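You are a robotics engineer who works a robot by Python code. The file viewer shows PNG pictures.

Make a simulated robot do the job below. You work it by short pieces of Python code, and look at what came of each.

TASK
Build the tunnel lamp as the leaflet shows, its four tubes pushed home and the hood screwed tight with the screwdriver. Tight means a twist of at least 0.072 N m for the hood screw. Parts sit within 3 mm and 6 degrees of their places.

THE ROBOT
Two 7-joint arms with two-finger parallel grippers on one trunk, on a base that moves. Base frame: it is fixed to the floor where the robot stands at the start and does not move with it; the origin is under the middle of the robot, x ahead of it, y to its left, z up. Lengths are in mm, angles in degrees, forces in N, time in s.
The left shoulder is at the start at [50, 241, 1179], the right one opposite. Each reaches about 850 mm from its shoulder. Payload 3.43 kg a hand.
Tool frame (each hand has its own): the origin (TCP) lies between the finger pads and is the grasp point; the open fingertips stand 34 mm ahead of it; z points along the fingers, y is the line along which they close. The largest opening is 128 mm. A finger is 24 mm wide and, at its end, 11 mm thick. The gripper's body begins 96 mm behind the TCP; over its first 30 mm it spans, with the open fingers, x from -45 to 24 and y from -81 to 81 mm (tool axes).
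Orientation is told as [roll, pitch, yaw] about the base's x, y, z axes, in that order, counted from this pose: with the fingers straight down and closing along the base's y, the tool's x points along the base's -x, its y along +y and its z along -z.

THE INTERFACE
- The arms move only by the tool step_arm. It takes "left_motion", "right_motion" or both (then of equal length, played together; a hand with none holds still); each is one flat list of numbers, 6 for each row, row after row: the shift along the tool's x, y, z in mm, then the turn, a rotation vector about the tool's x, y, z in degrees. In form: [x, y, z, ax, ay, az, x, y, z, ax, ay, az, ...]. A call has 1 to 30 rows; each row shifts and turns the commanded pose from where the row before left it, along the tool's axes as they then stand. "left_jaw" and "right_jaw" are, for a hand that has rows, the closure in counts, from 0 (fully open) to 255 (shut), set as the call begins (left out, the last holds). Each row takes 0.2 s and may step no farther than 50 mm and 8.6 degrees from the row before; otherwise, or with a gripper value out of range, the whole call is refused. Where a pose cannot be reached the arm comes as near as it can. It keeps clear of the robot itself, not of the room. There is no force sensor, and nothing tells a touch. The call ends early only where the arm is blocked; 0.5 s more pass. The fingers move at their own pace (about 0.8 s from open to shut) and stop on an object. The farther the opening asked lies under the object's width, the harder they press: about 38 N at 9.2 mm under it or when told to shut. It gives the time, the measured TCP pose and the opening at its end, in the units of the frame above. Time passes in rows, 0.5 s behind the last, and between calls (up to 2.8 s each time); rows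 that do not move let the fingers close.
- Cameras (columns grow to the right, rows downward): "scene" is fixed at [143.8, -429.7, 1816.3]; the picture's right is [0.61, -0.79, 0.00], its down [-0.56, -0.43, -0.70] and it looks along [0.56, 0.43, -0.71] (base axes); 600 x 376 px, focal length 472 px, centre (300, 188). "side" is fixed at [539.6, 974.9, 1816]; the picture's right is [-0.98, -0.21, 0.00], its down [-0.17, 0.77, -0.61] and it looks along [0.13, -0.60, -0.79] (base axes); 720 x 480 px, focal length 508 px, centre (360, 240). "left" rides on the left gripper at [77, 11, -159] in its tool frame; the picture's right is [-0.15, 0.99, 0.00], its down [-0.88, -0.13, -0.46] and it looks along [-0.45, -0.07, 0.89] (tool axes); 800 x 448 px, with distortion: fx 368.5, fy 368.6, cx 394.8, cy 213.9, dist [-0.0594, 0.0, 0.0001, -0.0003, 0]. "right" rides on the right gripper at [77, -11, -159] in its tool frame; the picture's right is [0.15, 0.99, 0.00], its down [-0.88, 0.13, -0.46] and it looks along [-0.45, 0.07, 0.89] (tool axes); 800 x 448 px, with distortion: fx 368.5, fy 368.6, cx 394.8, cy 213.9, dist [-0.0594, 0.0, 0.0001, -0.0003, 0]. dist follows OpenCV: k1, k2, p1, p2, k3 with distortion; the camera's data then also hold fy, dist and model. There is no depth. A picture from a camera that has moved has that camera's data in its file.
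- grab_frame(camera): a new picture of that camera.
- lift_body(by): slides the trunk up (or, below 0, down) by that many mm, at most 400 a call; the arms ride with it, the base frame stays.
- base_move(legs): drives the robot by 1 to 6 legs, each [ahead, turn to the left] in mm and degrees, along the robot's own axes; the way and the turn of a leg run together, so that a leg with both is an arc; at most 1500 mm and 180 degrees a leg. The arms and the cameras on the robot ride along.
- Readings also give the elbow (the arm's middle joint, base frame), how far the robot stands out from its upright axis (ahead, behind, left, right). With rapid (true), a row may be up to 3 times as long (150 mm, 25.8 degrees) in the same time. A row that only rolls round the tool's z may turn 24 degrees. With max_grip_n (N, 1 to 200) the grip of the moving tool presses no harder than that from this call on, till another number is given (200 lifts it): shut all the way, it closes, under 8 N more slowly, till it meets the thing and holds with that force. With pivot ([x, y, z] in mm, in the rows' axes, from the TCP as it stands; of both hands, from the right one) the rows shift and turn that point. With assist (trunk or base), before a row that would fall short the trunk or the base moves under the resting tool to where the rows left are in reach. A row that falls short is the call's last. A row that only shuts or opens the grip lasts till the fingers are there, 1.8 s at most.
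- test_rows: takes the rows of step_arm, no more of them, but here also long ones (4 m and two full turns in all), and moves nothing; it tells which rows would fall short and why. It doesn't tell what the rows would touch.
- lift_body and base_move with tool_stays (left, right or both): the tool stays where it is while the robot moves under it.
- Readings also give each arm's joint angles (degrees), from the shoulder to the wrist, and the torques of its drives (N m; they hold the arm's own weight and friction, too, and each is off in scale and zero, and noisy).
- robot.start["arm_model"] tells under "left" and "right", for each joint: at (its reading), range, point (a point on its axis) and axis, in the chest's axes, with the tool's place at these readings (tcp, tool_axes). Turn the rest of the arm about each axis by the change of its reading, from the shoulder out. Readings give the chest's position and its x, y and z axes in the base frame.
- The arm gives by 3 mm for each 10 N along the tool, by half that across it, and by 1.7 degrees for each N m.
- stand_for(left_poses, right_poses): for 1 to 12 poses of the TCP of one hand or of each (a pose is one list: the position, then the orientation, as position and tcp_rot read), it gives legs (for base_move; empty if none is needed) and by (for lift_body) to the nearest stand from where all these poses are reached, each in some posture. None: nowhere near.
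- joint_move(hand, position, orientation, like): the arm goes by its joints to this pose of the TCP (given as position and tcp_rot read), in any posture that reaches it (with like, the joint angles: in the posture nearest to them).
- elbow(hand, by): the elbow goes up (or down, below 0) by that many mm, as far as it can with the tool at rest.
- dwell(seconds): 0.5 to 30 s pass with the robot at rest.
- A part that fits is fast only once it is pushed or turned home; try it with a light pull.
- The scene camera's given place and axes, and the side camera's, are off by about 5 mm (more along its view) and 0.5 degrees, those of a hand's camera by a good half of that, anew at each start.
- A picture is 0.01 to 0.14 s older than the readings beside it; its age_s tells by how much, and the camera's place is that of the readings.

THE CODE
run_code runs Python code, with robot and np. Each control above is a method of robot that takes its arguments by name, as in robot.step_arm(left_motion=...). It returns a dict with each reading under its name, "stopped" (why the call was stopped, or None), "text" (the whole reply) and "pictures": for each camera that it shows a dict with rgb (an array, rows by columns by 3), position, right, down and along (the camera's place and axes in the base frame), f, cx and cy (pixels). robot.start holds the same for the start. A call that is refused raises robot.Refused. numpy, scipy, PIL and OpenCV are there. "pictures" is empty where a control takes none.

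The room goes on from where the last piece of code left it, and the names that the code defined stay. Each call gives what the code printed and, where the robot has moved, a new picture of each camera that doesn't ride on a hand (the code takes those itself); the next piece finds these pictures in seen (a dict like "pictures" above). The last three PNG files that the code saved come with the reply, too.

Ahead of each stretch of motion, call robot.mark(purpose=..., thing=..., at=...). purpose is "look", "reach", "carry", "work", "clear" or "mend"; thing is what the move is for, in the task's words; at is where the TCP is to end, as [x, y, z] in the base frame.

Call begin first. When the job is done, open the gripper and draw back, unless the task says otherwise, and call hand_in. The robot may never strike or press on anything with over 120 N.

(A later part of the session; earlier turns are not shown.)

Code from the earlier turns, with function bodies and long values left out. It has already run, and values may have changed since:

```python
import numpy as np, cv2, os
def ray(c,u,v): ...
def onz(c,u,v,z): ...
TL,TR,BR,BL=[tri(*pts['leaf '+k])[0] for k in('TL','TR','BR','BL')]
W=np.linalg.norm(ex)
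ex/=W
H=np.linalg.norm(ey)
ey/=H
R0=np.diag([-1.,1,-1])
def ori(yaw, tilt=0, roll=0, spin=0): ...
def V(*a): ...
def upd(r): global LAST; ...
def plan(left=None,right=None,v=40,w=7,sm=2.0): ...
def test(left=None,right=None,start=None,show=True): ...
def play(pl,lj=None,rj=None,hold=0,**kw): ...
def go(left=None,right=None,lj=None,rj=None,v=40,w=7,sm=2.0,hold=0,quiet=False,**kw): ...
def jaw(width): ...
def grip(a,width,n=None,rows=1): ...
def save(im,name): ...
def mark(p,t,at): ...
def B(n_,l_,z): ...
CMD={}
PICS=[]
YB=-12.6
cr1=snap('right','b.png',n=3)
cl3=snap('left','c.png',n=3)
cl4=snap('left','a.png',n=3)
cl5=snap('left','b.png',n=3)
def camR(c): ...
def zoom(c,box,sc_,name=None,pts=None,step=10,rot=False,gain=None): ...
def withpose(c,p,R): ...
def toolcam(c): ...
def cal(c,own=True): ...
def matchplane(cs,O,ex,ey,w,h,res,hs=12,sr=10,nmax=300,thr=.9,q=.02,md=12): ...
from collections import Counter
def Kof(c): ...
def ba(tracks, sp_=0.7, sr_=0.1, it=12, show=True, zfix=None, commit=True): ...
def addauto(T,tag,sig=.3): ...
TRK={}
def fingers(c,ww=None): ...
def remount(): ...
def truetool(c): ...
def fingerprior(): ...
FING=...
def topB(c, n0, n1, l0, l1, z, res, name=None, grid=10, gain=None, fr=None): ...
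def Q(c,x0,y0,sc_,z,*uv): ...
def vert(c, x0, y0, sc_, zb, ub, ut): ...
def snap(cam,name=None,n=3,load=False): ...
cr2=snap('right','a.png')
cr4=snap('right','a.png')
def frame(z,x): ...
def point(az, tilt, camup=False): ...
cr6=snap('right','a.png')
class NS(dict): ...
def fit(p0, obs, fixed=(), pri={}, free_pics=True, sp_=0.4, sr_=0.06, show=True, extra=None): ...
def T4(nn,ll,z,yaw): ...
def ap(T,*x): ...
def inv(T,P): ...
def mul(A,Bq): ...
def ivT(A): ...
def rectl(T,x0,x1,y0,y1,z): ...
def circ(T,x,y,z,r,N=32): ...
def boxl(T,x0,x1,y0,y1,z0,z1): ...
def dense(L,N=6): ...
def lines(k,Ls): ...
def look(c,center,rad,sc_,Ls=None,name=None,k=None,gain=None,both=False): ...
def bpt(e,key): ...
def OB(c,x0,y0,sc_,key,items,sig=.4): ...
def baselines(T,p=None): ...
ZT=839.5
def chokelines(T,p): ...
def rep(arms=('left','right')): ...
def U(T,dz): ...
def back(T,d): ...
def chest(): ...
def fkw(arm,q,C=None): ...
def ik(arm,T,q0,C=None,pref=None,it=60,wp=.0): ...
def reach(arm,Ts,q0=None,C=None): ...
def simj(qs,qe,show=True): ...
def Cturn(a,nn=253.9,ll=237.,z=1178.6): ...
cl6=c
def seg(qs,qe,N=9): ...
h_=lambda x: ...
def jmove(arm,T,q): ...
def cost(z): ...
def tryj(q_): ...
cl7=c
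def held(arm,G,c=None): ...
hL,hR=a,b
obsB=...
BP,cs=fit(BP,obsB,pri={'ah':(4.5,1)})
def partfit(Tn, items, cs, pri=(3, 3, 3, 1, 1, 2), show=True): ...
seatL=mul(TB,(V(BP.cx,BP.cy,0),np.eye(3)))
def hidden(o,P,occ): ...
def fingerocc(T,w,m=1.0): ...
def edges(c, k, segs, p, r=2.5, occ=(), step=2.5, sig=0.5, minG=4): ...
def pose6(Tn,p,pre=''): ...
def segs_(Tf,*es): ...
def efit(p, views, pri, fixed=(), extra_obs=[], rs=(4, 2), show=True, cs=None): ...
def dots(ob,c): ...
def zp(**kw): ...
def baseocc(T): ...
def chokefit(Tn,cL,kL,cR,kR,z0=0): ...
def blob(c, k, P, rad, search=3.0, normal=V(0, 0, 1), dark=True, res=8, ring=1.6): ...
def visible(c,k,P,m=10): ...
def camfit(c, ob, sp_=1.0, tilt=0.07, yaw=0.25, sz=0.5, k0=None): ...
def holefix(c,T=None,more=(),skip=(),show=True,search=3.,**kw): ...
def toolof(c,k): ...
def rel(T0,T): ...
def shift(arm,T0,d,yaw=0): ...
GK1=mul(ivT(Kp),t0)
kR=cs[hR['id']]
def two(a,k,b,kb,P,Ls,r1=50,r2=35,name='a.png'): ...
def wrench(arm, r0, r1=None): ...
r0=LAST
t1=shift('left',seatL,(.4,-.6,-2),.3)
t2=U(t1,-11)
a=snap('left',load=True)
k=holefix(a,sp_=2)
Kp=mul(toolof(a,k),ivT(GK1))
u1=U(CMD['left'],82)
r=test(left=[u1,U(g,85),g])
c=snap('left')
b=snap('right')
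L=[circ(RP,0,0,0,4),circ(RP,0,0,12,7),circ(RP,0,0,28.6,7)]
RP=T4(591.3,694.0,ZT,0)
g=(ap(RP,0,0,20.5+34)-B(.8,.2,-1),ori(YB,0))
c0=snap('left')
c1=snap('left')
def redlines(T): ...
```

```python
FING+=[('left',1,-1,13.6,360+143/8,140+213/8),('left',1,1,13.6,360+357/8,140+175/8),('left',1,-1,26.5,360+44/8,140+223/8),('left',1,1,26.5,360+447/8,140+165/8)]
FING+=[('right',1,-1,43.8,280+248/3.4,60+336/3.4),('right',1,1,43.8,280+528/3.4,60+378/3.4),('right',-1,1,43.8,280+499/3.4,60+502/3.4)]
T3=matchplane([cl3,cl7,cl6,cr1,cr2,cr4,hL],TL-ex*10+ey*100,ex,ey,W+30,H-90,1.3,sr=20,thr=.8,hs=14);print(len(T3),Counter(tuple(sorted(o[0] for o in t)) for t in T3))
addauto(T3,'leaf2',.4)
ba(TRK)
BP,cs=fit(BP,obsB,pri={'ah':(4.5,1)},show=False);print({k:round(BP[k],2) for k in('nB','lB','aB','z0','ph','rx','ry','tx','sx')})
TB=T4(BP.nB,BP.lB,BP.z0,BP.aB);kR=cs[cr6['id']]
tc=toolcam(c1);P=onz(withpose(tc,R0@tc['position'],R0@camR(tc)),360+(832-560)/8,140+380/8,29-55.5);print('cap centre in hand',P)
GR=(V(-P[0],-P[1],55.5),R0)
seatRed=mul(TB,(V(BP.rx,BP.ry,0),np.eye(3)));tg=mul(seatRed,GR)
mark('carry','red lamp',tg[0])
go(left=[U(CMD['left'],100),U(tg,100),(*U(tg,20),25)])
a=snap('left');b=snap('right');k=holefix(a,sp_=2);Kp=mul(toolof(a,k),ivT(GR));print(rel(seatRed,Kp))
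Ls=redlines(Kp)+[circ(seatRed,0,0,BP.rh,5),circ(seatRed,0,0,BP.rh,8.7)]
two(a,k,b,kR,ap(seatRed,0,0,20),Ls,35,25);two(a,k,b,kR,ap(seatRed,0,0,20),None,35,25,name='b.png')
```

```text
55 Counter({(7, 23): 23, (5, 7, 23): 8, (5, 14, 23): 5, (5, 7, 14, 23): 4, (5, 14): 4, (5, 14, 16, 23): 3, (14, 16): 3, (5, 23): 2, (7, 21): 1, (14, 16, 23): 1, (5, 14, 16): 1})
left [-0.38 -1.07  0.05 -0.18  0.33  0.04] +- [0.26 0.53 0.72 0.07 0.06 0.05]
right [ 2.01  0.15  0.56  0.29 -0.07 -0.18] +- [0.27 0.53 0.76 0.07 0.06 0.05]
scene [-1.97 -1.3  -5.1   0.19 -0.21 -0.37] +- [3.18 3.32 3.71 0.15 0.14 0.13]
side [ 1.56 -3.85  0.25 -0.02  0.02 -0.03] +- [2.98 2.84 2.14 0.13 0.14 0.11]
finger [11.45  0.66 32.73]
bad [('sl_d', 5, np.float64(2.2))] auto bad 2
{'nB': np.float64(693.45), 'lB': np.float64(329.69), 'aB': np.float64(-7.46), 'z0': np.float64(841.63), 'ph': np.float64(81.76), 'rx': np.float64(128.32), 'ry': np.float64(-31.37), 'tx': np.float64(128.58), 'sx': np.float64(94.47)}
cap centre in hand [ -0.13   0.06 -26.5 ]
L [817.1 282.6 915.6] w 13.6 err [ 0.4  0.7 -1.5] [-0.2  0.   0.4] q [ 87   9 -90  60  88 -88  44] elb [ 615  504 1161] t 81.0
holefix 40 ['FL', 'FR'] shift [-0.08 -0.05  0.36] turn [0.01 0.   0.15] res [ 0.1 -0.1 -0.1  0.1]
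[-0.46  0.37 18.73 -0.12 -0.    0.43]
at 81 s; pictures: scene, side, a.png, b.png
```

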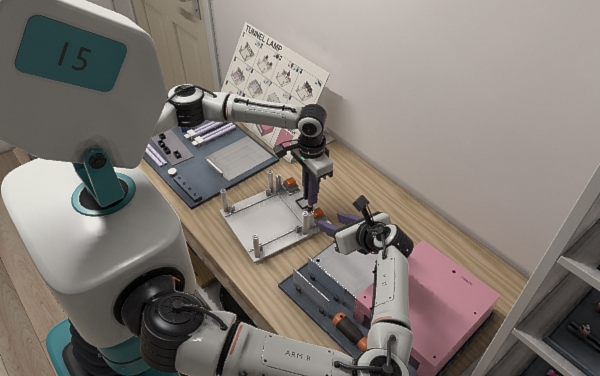

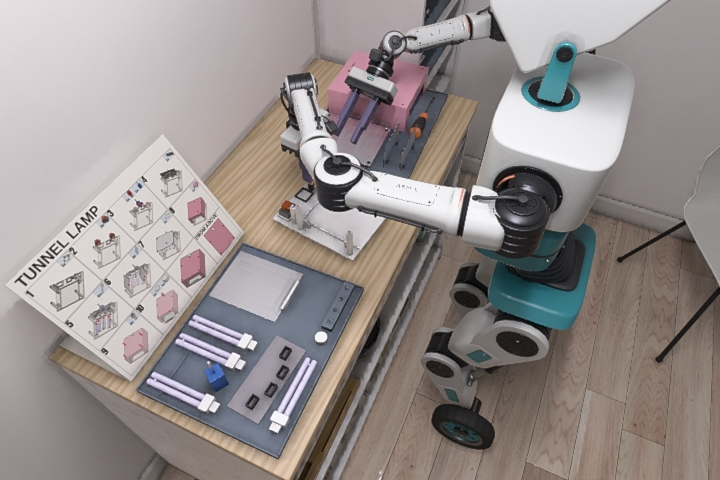

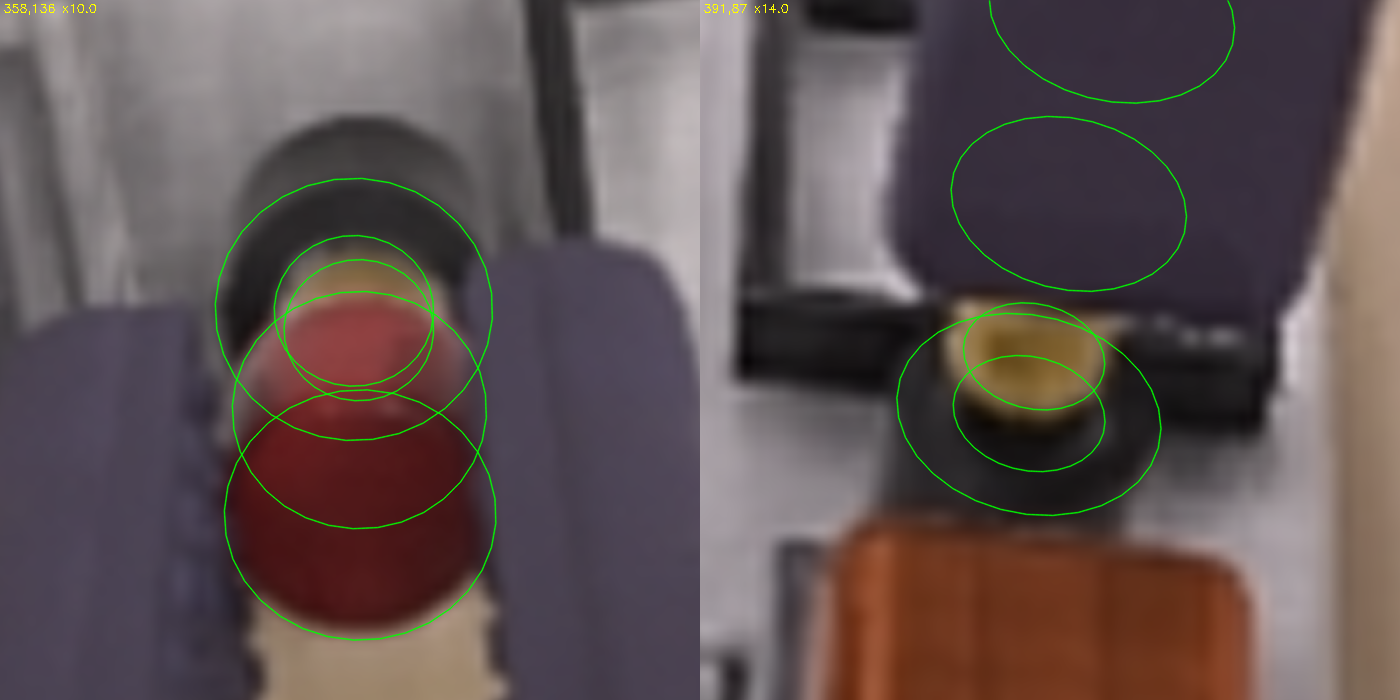

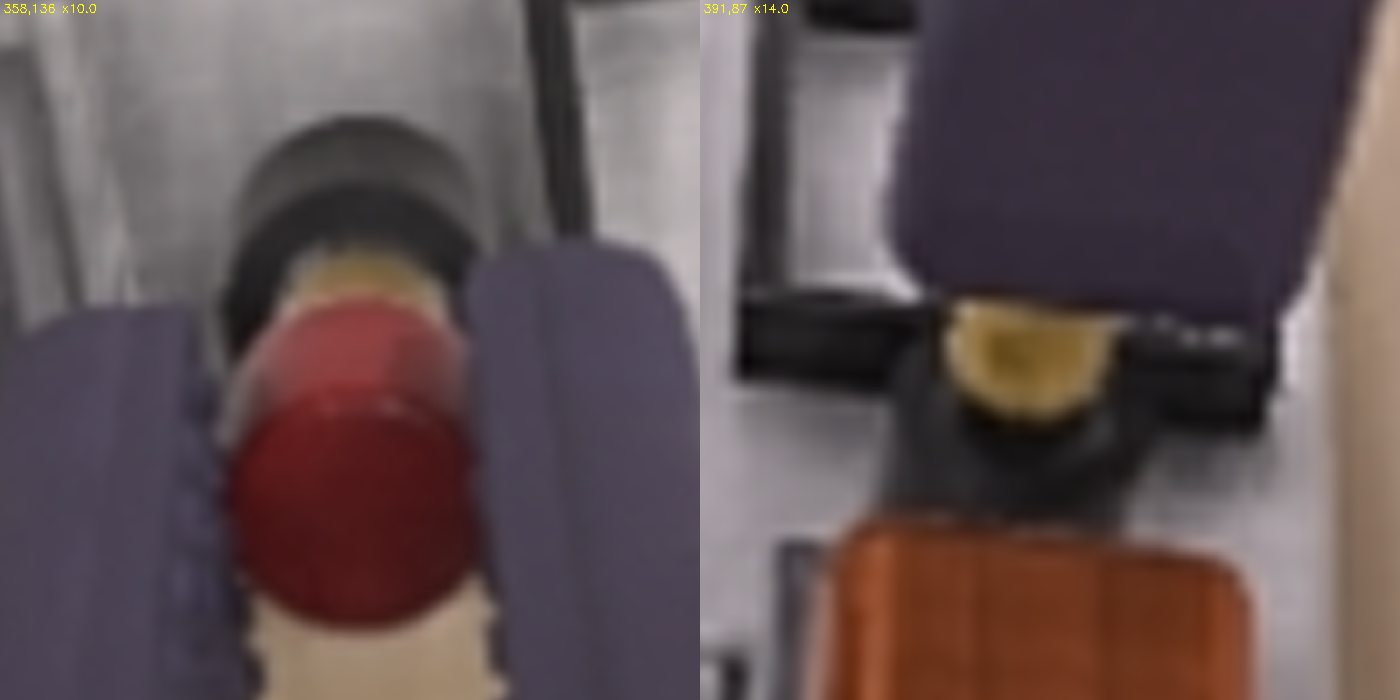

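```python
r0=LAST
t1=shift('left',seatRed,(.4,-.3,-2));t2=U(t1,-7)
go(left=[(*t1,3),(*t2,3)],sm=1.5,hold=1);print(wrench('left',r0))
a=snap('left',load=True);b=snap('right');k=holefix(a,sp_=2);Kp=mul(toolof(a,k),ivT(GR));print(rel(seatRed,Kp))
two(a,k,b,kR,ap(seatRed,0,0,20),redlines(Kp)[2:],35,25)
```

```text
L [818.7 281.2 908.3] w 13.6 err [ 1.6 -0.3  0.2] [-0.2  0.  -0.2] q [ 87   8 -90  60  87 -88  44] elb [ 615  500 1158] t 82.2
[ 1.   -0.6   2.1   0.22  0.28 -0.04]
holefix 42 ['FL', 'FR'] shift [-1.56  0.99  0.38] turn [0.01 0.   0.12] res [ 0.1 -0.1 -0.1  0.1]
[ 0.02  0.01 11.18 -0.17 -0.   -0.11]
at 82 s; pictures: scene, side, a.png
```

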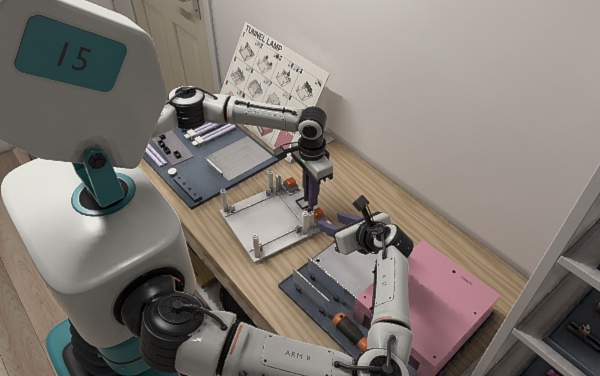

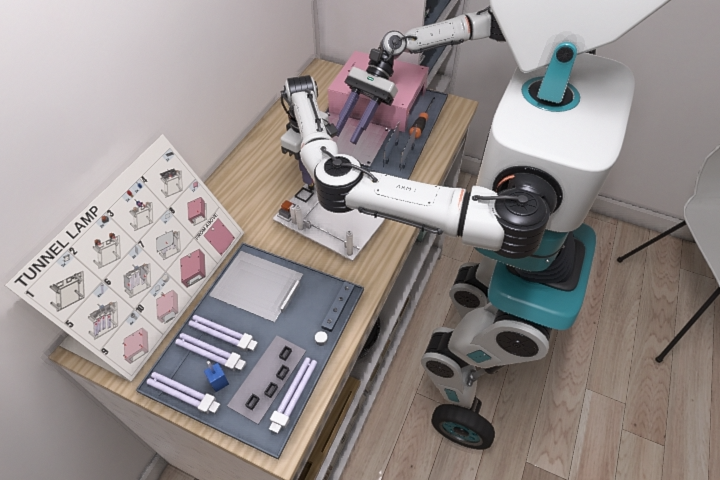

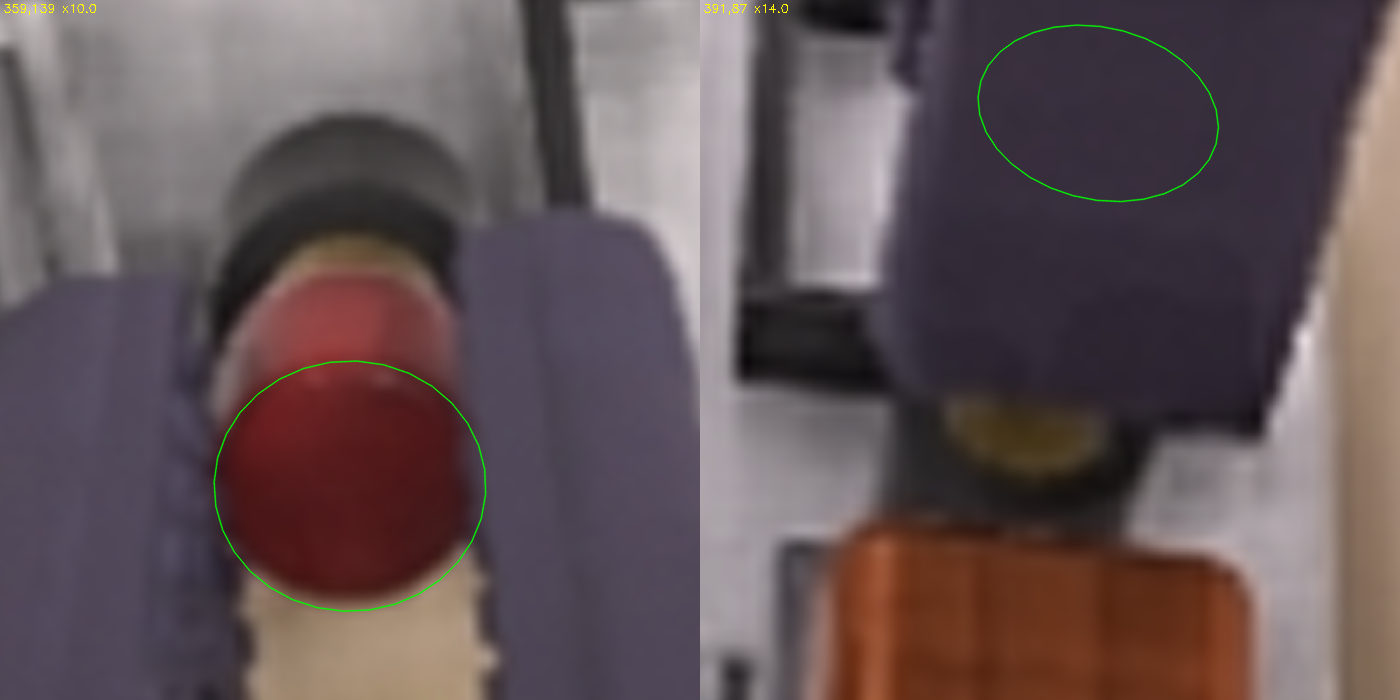

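```python
go(left=[(*U(CMD['left'],-6),3)],sm=1.5,hold=1);print(wrench('left',r0))
a=snap('left',load=True);b=snap('right');k=holefix(a,sp_=2);Kp=mul(toolof(a,k),ivT(GR));print(rel(seatRed,Kp))
two(a,k,b,kR,ap(seatRed,0,0,20),redlines(Kp)[2:],35,25)
```

```text
L [816.3 281.2 903.8] w 13.6 err [-0.8 -0.3  1.7] [-0.2 -0.2 -0.2] q [ 86   9 -90  60  87 -87  44] elb [ 615  504 1156] t 83.3
[ 2.1  -1.6   4.6   0.24  0.23 -0.09]
holefix 44 ['FL', 'FR'] shift [-0.45  0.33 -0.42] turn [-0.01 -0.    0.18] res [-0.1 -0.1  0.1  0. ]
[ 0.12  0.09  6.65 -0.19 -0.25 -0.05]
at 83 s; pictures: scene, side, a.png
```

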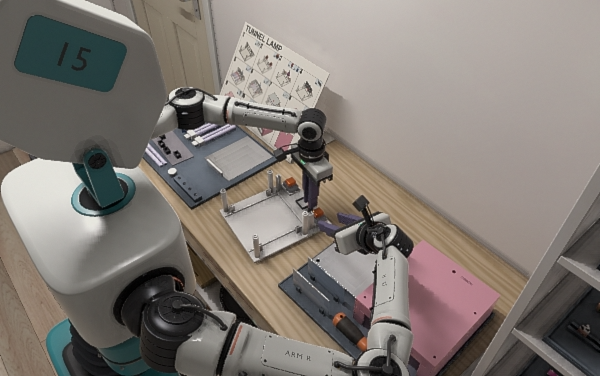

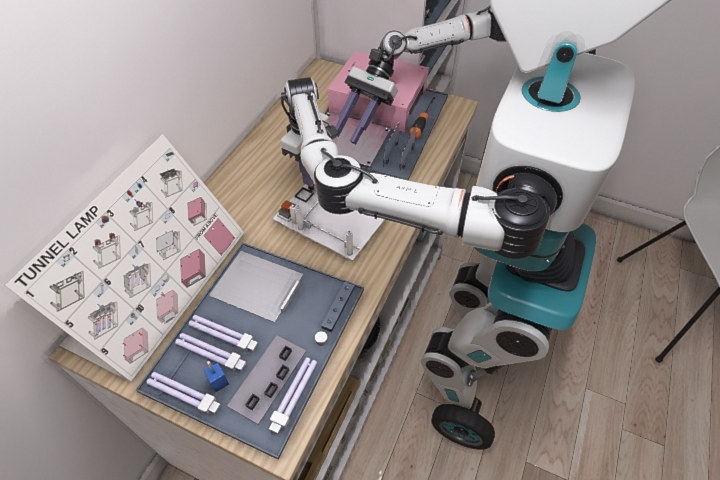

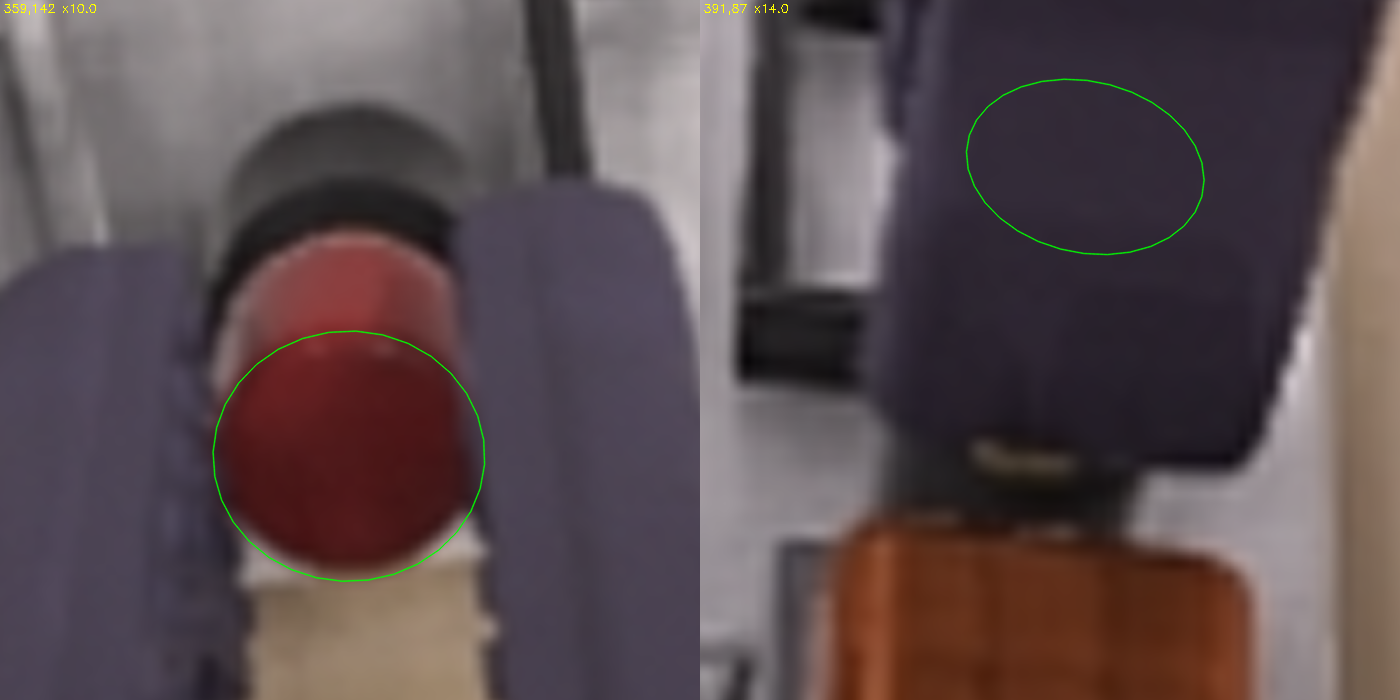

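```python
go(left=[(*U(CMD['left'],-9),3)],sm=1.5,hold=1);print(wrench('left',r0))
a=snap('left',load=True);b=snap('right');k=holefix(a,sp_=2);Kp=mul(toolof(a,k),ivT(GR));print(rel(seatRed,Kp))
two(a,k,b,kR,ap(seatRed,0,0,20),redlines(Kp)[2:],35,25)
```

```text
L [817.4 282.  899.1] w 13.6 err [0.3 0.5 6. ] [-0.2 -0.3 -0.2] q [ 85   8 -91  59  87 -86  44] elb [ 615  504 1155] t 84.6
[ 1.1  -0.6  10.5   0.2   0.17 -0.05]
holefix 46 ['FL', 'FR'] shift [-0.91  1.26 -0.72] turn [-0.02 -0.01  0.14] res [-0.2 -0.1  0.2 -0. ]
[ 0.37  0.11  0.87 -0.21 -0.37 -0.09]
at 85 s; pictures: scene, side, a.png
```

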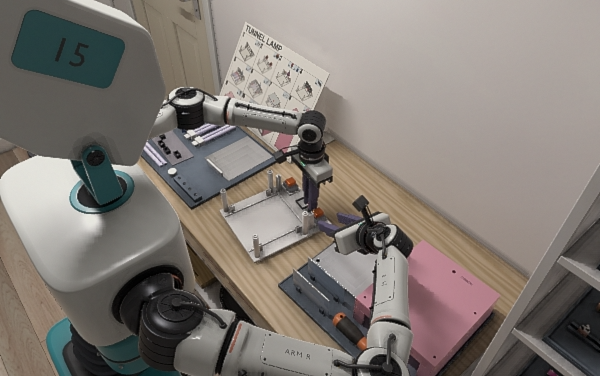

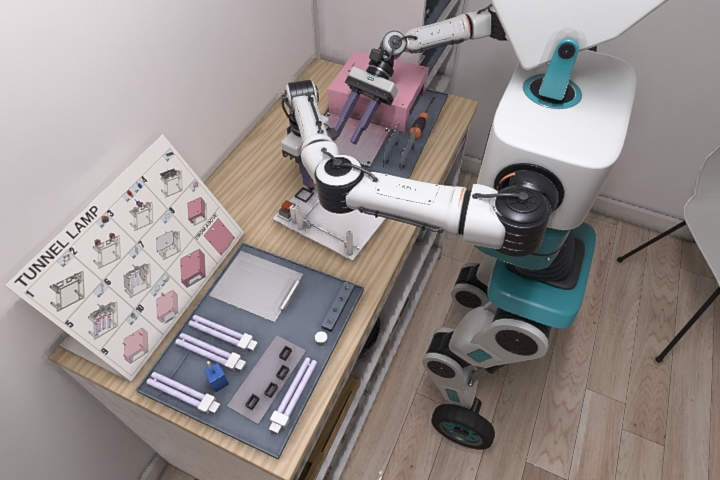

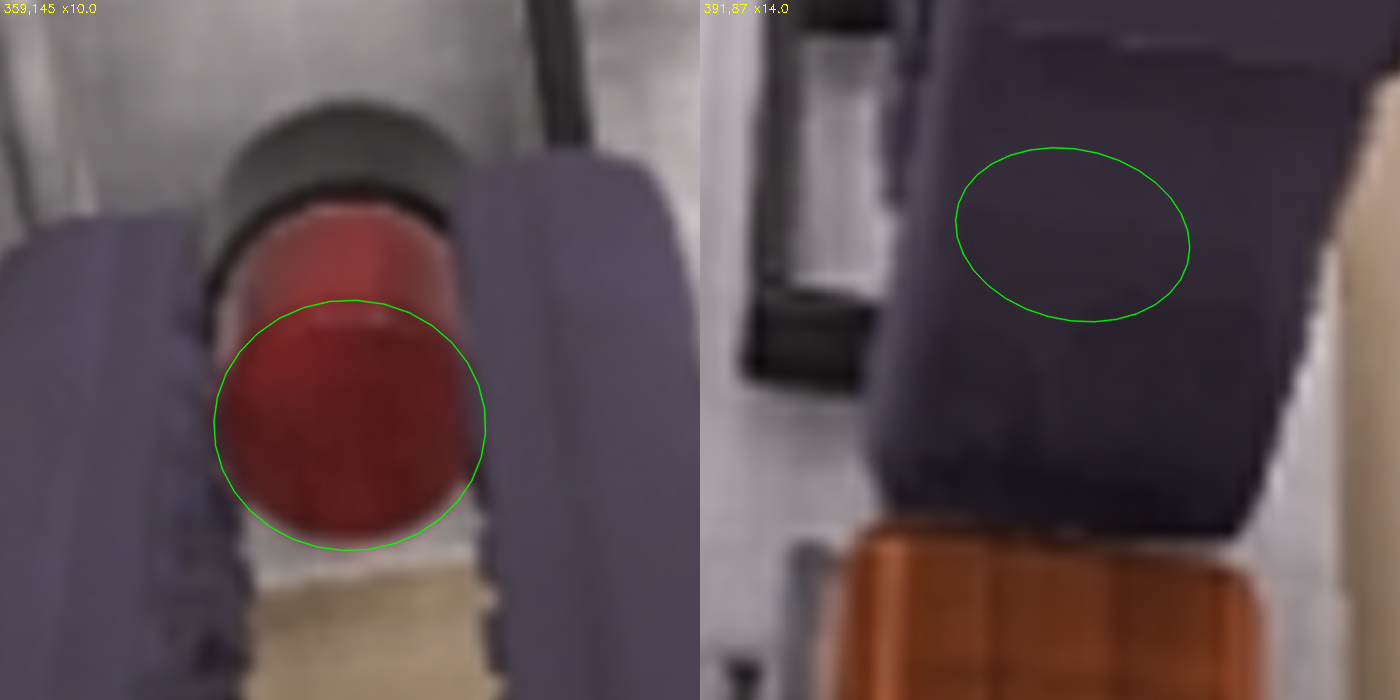

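```python
TM=NS(n=734.6,l=825.1,a=-35,s=15,h=52,t=95,z0=ZT)
def tpt(e):
    code=compile(e,'x','eval');return lambda p:ap(T4(p.n,p.l,p.z0,p.a),eval(code,{},p))
ob=[(cl4,tpt(e),495+u/8,85+v/8,.4) for e,u,v in[('-s,-s,0',298,90),('s,-s,0',113,352),('-s,-s,h',500,197),('s,-s,h',278,493),('-s,s,h',757,376),('s,s,h',527,663),('0,0,t',787,627)]]
ob+=[(PICS[3],tpt('0,0,t'),540+964/4,120+721/4,.5),(PICS[2],tpt('0,0,t'),170+1087/4,100+754/4,.5)]
TM,_=fit(TM,ob,pri={'z0':(ZT,.5)})
TT=T4(TM.n,TM.l,TM.z0,TM.a)
def timerlines(T): return boxl(T,-TM.s,TM.s,-TM.s,TM.s,0,TM.h)+[circ(T,0,0,TM.t,3)]
look(cl6,ap(TT,0,0,45),45,8,timerlines(TT),'a.png',both=True)
go(left=[(*U(CMD['left'],5),5)],sm=1)
mark('clear','red lamp',U(CMD['left'],80)[0])
grip('left',19)
```

```text
n 734.44(0.48), l 825.22(0.52), a -30.58(0.35), s 14.45(0.11), h 47.78(0.58), t 94.74(0.56), z0 839.49(0.48)
  pic 8 n 7 med 0.33 big []
  pic 3 n 1 med 0.14 big []
  pic 2 n 1 med 0.08 big []
L [817.5 282.  899.1] w 13.6 err [0.4 0.5 1. ] [-0.2 -0.2 -0.2] q [ 85   8 -91  60  87 -86  44] elb [ 617  506 1150] t 85.2
L [816.9 282.4 898.6] w 18.9 err [-0.2  0.9  0.5] [ 0.   0.2 -0.2] q [ 85   8 -91  59  87 -86  43] elb [ 614  499 1157] t 86.0
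at 86 s; pictures: scene, side, a.png
```

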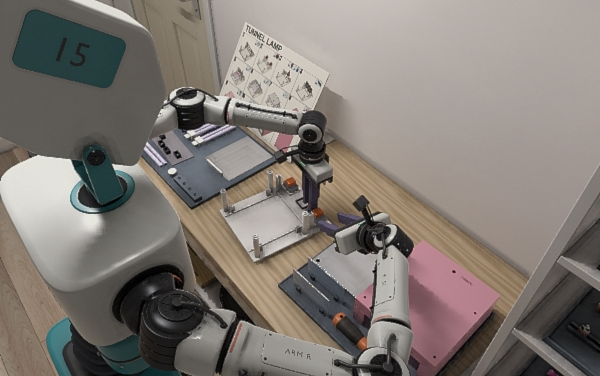

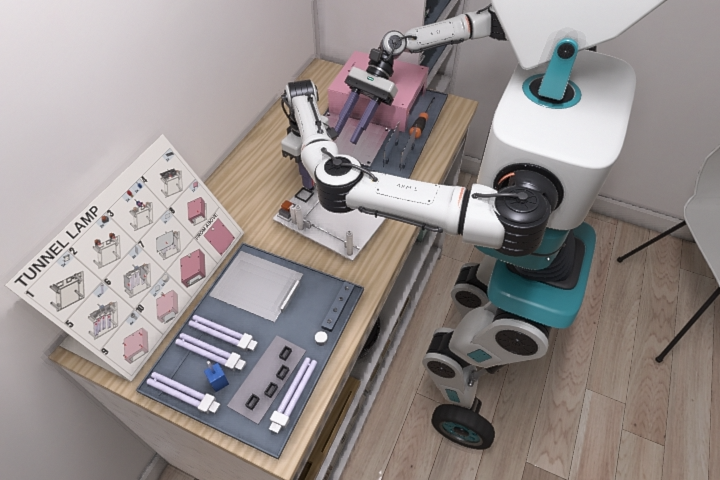

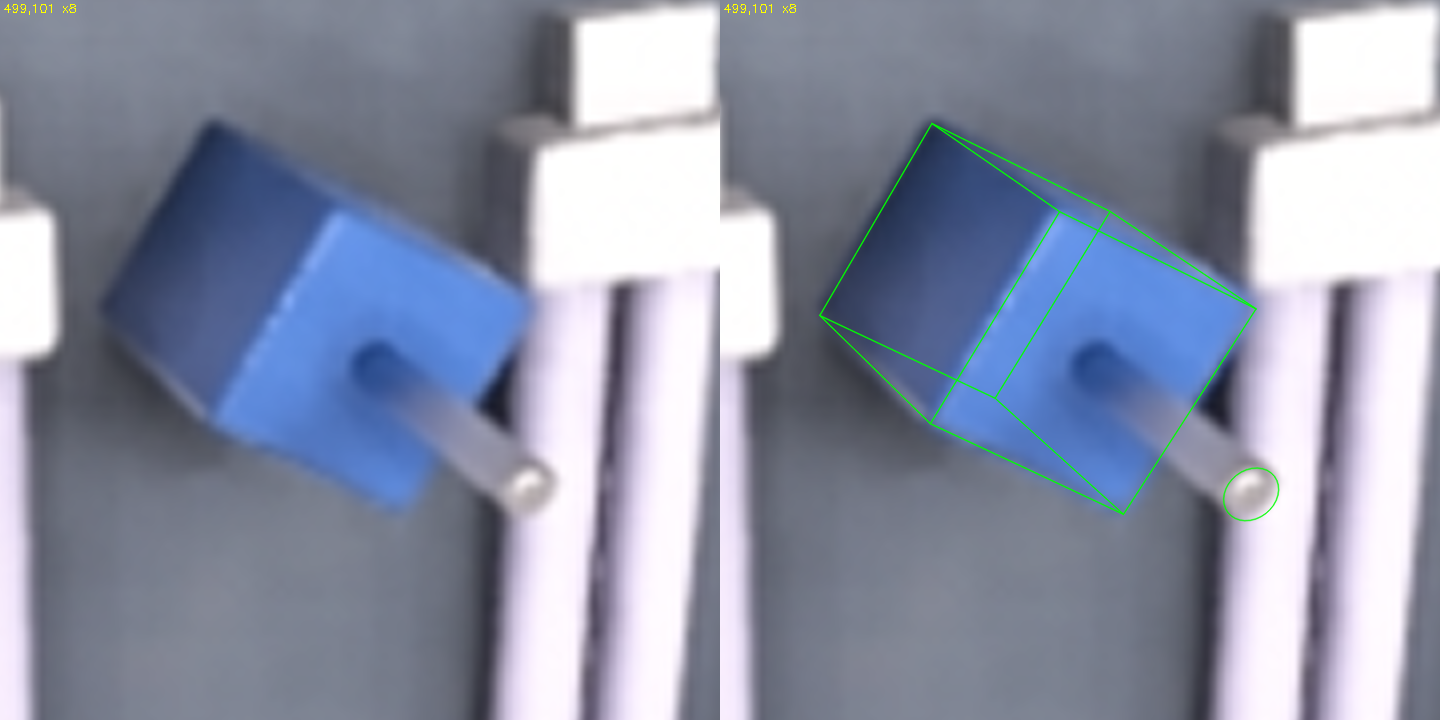

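```python
GT=(V(0,0,67),R0);g=mul(TT,GT);u1=U(CMD['left'],85)
r=test(left=[u1,U(g,80),g]);assert 'every row' in r['text']
mark('reach','timer',g[0])
go(left=[(*U(CMD['left'],20),20),u1,U(g,80),U(g,25)],lj=jaw(19))if 0 else None
pl=plan(left=[(*U(CMD['left'],20),20),u1,U(g,80),U(g,22)])
play({'left':pl['left'][:3]});play({'left':pl['left'][3:]},lj=jaw(48));rep(['left'])
c=snap('left');cTim=c
look(c,ap(TT,0,0,45),50,7,timerlines(TT),'a.png',both=True);b=snap('right');zoom(b,(370,80,450,190),6,'b.png');
```

```text
every row is in reach
L [734.9 825.2 926.8] w 48.1 err [ 0.5 -0.  -1.7] [-0.1 -0.1  0.1] q [ 86  68 -87  58  89 -89 -40] elb [ 442  758 1171] t 90.9
at 91 s; pictures: scene, side, a.png, b.png
```

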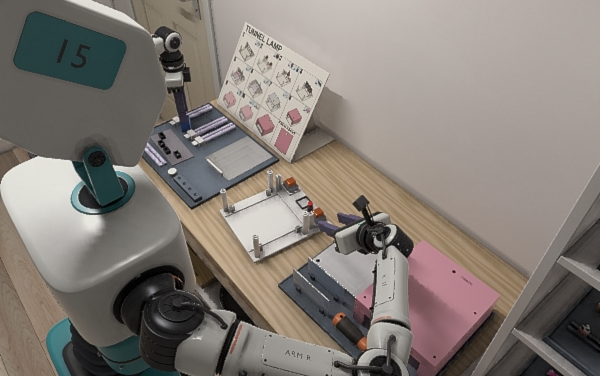

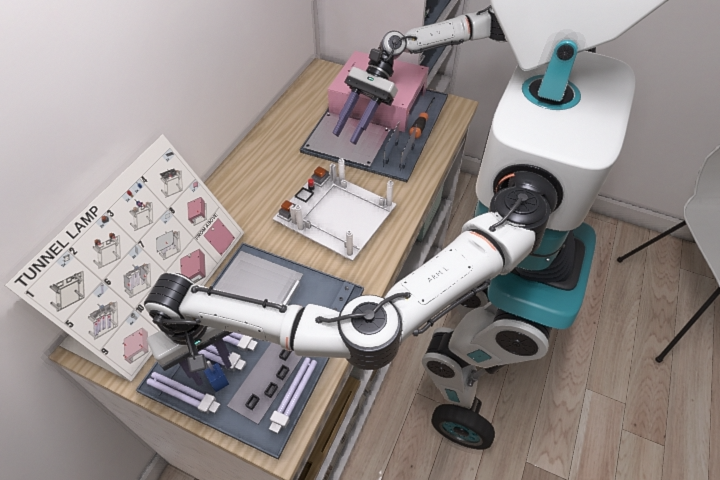

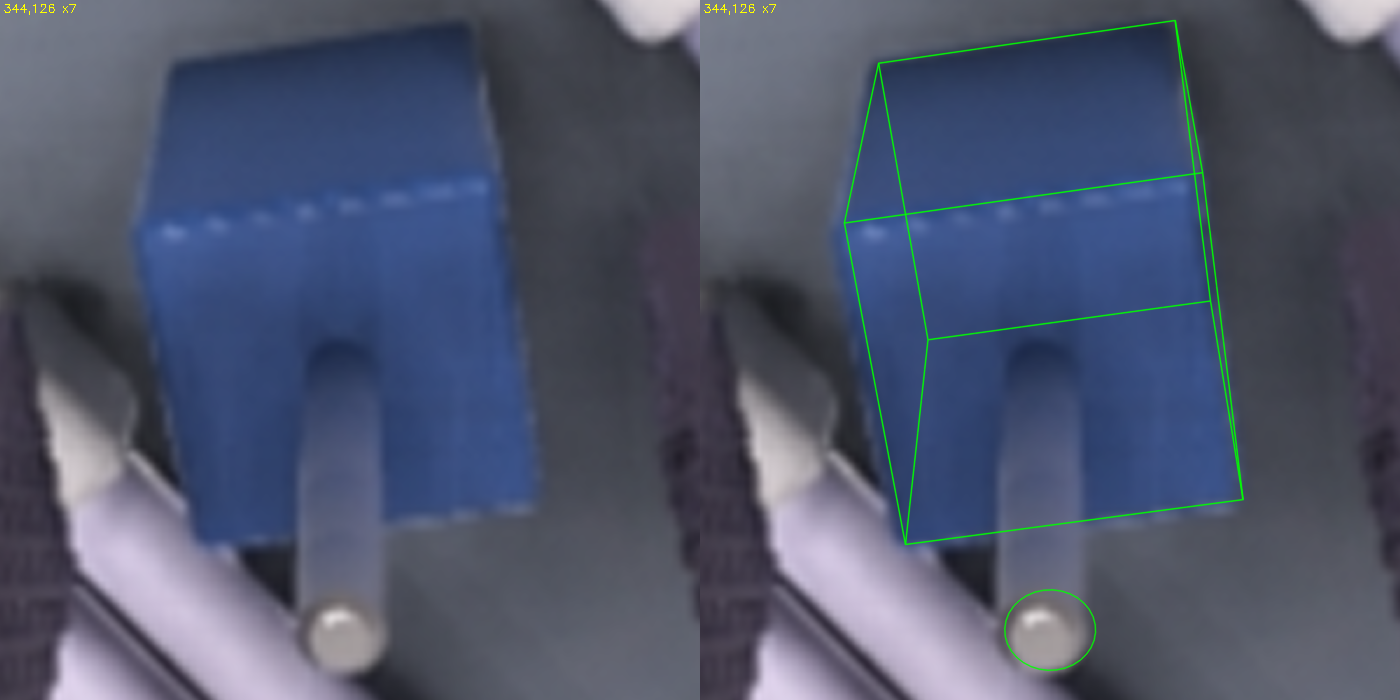

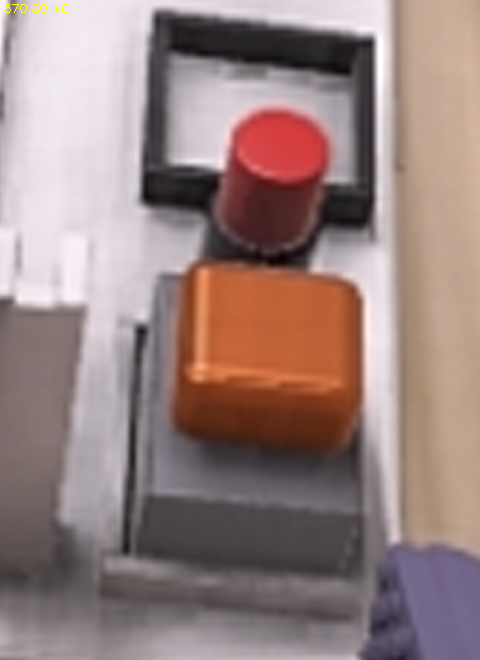

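```python
go(left=[(g[0]+TT[1]@V(-.2,-.3,1),g[1],12)],lj=jaw(40))
grip('left',0,n=25)
seatT=mul(TB,(V(BP.tx,0,0),np.eye(3)));tg=mul(seatT,GT)
mark('carry','timer',tg[0])
go(left=[U(CMD['left'],105),U(tg,105),(*U(tg,14),22)])
a=snap('left');b=snap('right');k=holefix(a,sp_=2);t0=toolof(a,k);kb=holefix(b,k0=withpose(b,kR['position'],camR(kR)),tilt=.02,sz=.1)
Tn=mul(t0,ivT(GT));Tf=lambda p:pose6(Tn,p)
sL=segs_(Tf,'(-s,-s,0),(-s,s,0)','(s,-s,h),(s,-4,h)','(s,4,h),(s,s,h)','(-s,-s,0),(-s,-s,h)','(-s,s,0),(-s,s,h)','(-s,-s,h),(-s,s,h)')
sR=segs_(Tf,'(-s,-s,0),(-s,-s,30)','(s,-s,0),(s,-s,30)')
p,ob=efit(zp(s=15,h=48),[(a,k,sL,fingerocc(t0,a['w'],.5)),(b,kb,sR,[])],{'u':(0,.2),'v':(0,.5),'w':(0,.3),'z':(0,.8),'s':(15,.2),'h':(48,.5)},rs=(3,1.5))
Kp=Tf(p);print(rel(seatT,Kp));GT1=mul(ivT(Kp),t0)
two(a,k,b,kb,ap(seatT,0,0,30),boxl(Kp,-15,15,-15,15,0,48)+[rectl(seatT,-15.7,15.7,-15.7,15.7,7)],45,40);two(a,k,b,kb,ap(seatT,0,0,30),None,45,40,name='b.png')
```

```text
L [734.8 825.8 905.3] w 44.8 err [ 0.6  0.7 -2.2] [-0.1 -0.1  0.1] q [ 83  67 -87  58  90 -86 -40] elb [ 446  756 1164] t 92.6
L [734.9 825.8 905.4] w 29.2 err [ 0.7  0.7 -2.1] [-0.1 -0.1  0.1] q [ 83  67 -87  58  90 -86 -40] elb [ 446  756 1164] t 93.7
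L [821.7 313.  920.5] w 29.2 err [ 0.8 -0.  -2.1] [-0.2  0.2 -0.1] q [ 88  13 -90  62  89 -88  42] elb [ 611  528 1165] t 98.5
holefix 50 ['FL', 'FR'] shift [-1.1   0.79 -0.25] turn [-0.   -0.    0.16] res [-0.1 -0.1  0.1  0. ]
holefix 51 ['NR', 'FR'] shift [ 0.95 -0.11 -0.1 ] turn [-0.01 -0.01  0.24] res [ 2.4  1.8 -2.1 -0.7]
x -1.44(0.11), y 0.23(0.12), z -1.44(0.37), u -0.06(0.17), v 1.36(0.19), w 0.06(0.22), s 15.09(0.04), h 48.93(0.39)
  pic -1 n 66 med 0.22 big [(60, 1.4), (62, 1.6)]
  pic -2 n 19 med 0.48 big [(12, 1.7)]
[-1.74  1.03 10.93 -0.22  1.45  0.08]
at 99 s; pictures: scene, side, a.png, b.png
```

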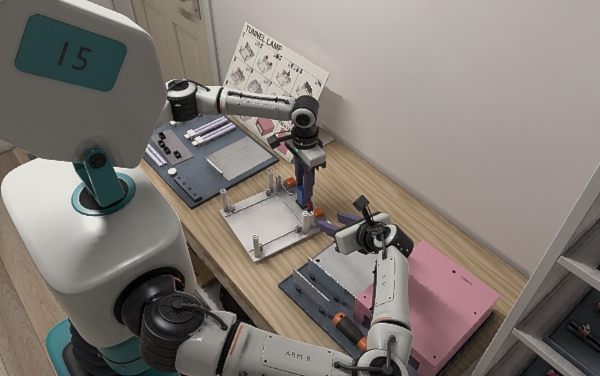

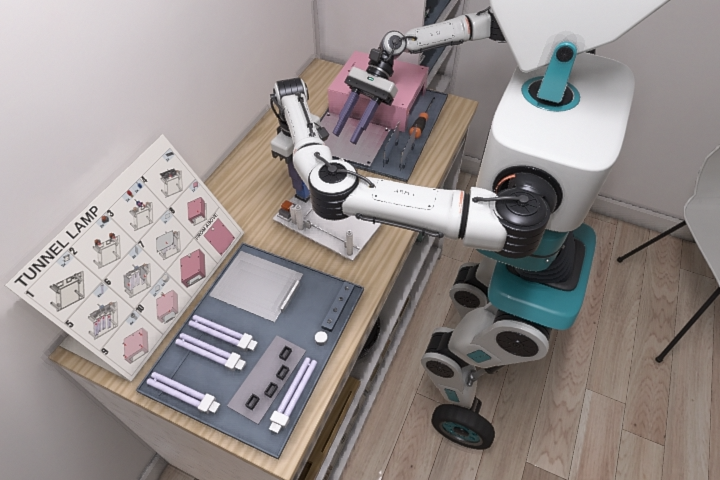

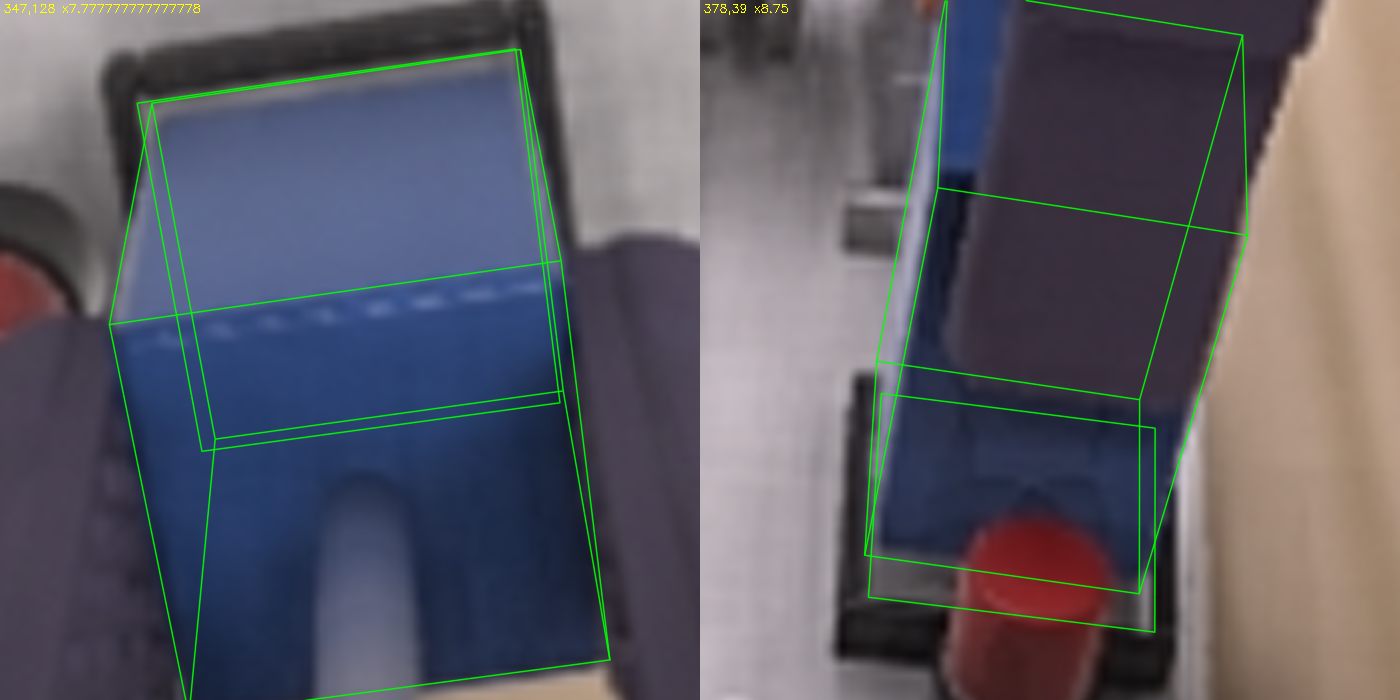

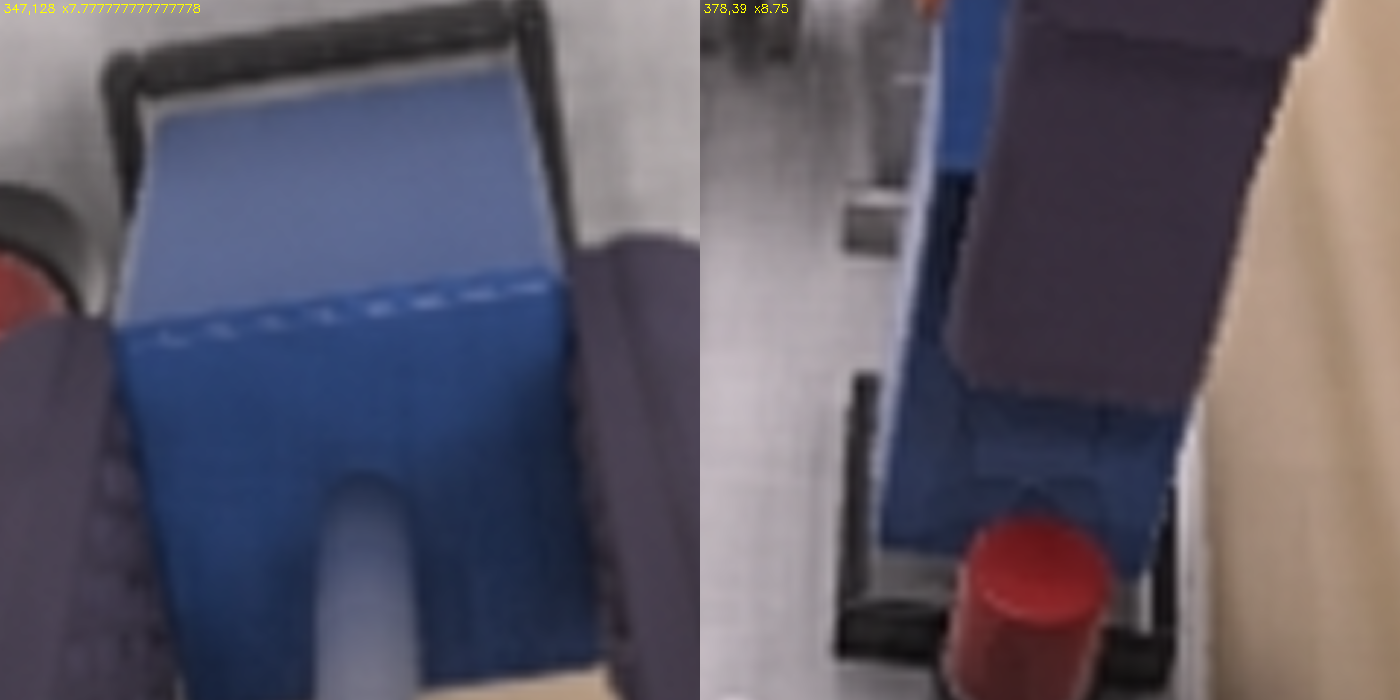

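```python
r0=LAST;GT1=mul(ivT(mul(seatT,(V(-.2,.9,12),np.eye(3)))),t0)
t1=shift('left',seatT,(.2,-.7,-3));t2=U(t1,-11)
go(left=[(*t1,3),(*t2,4)],sm=1.5,hold=1);print(wrench('left',r0))
a=snap('left',load=True);b=snap('right');k=holefix(a,sp_=2);Kp=mul(toolof(a,k),ivT(GT1));print(rel(seatT,Kp))
two(a,k,b,kb,ap(seatT,0,0,30),boxl(seatT,-15,15,-15,15,7,48),45,40)
```

```text
L [822.  312.6 914.4] w 29.2 err [0.9 0.4 5.8] [-0.2 -0.3 -0. ] q [ 87  13 -90  62  88 -88  42] elb [ 613  526 1162] t 100.0
[-1.3   1.4  11.5  -0.08 -0.11  0.01]
holefix 52 ['FL', 'FR'] shift [-0.79  0.37 -0.43] turn [-0.   -0.01  0.08] res [-0.1 -0.1  0.1 -0. ]
[ 0.79  0.06  4.66  0.07 -0.4  -0.  ]
at 100 s; pictures: scene, side, a.png
```

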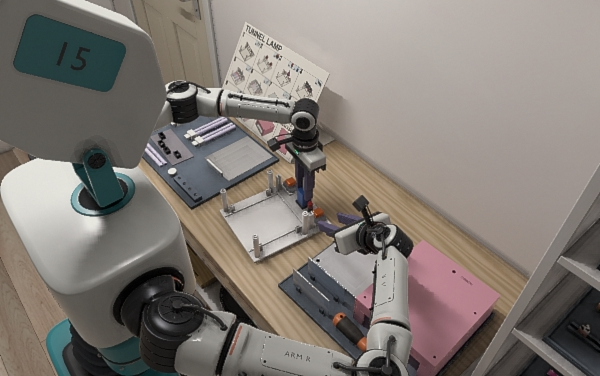

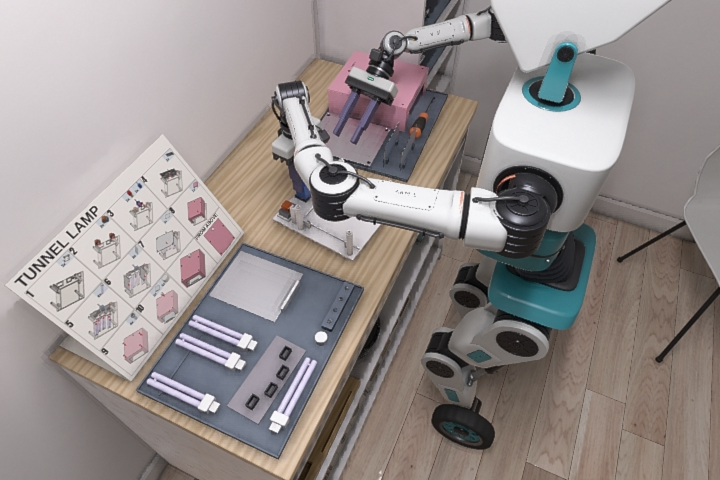

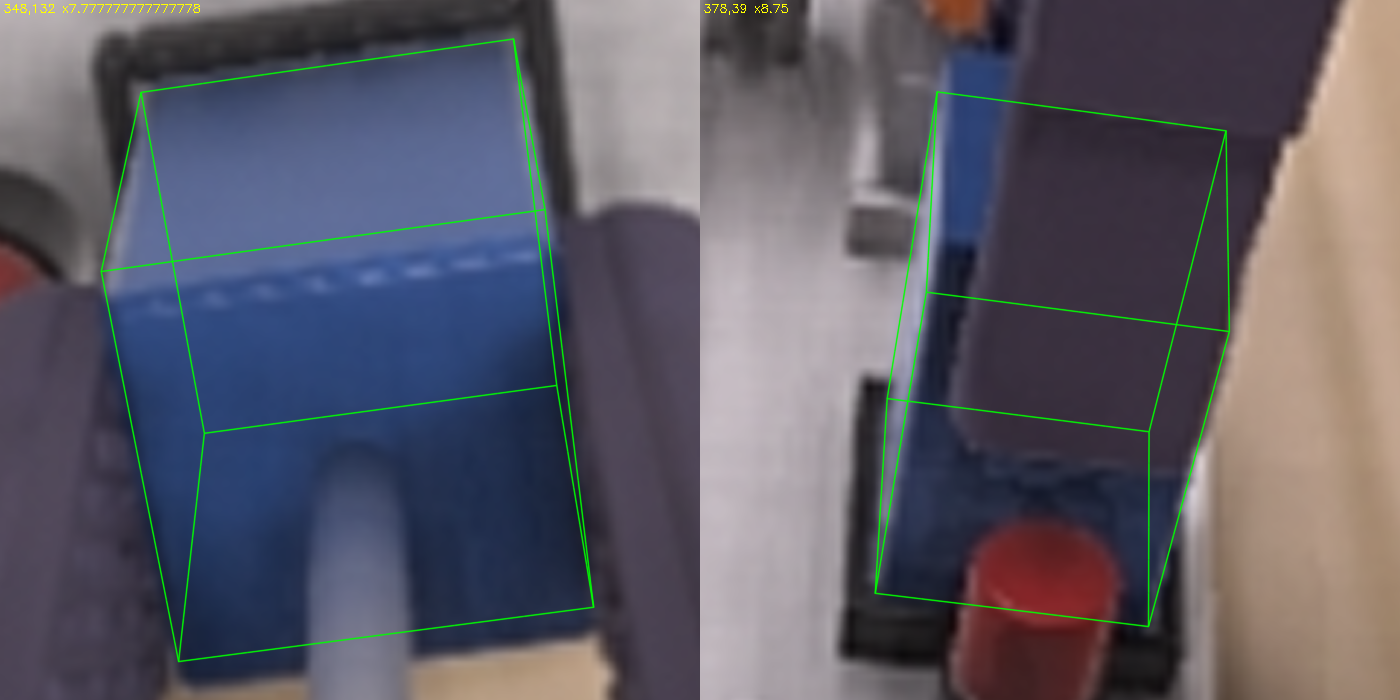

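```python
bh=PICS[51]
def onplane(k,u,v,T,axis,val):
    o,d=ray(k,u,v);o=inv(T,o);d=T[1].T@d;return o+d*(val-o[axis])/d[axis]
print('hover bottom',onplane(kb,378+178/8.75,39+545/8.75,seatT,1,-14.1),onplane(kb,378+448/8.75,39+580/8.75,seatT,1,-14.1))
print('hover top',onplane(kb,378+246/8.75,39+172/8.75,seatT,1,-14.1),'now top',onplane(kb,378+243/8.75,39+245/8.75,seatT,1,-15))
print('rim outer top',onplane(kb,378+137/8.75,39+620/8.75,seatT,1,-18.3),'rim bottom',onplane(kb,378+137/8.75,39+658/8.75,seatT,1,-18.3))
save(np.hstack([zoom(x,(385,85,445,125),12,gain=(0,130)) for x in(cr6,bh)]),'a.png');save(np.hstack([zoom(b,(385,85,445,125),12,gain=(0,130)),zoom(a,(355,125,435,165),12,gain=(0,170))]),'b.png')
```

```text
hover bottom [-15.44 -14.1   13.12] [ 13.84 -14.1   12.87]
hover top [-14.95 -14.1   61.44] now top [-14.13 -15.    53.79]
rim outer top [-18.79 -18.3    5.65] rim bottom [-18.14 -18.3   -0.11]
at 100 s; pictures: a.png, b.png
```

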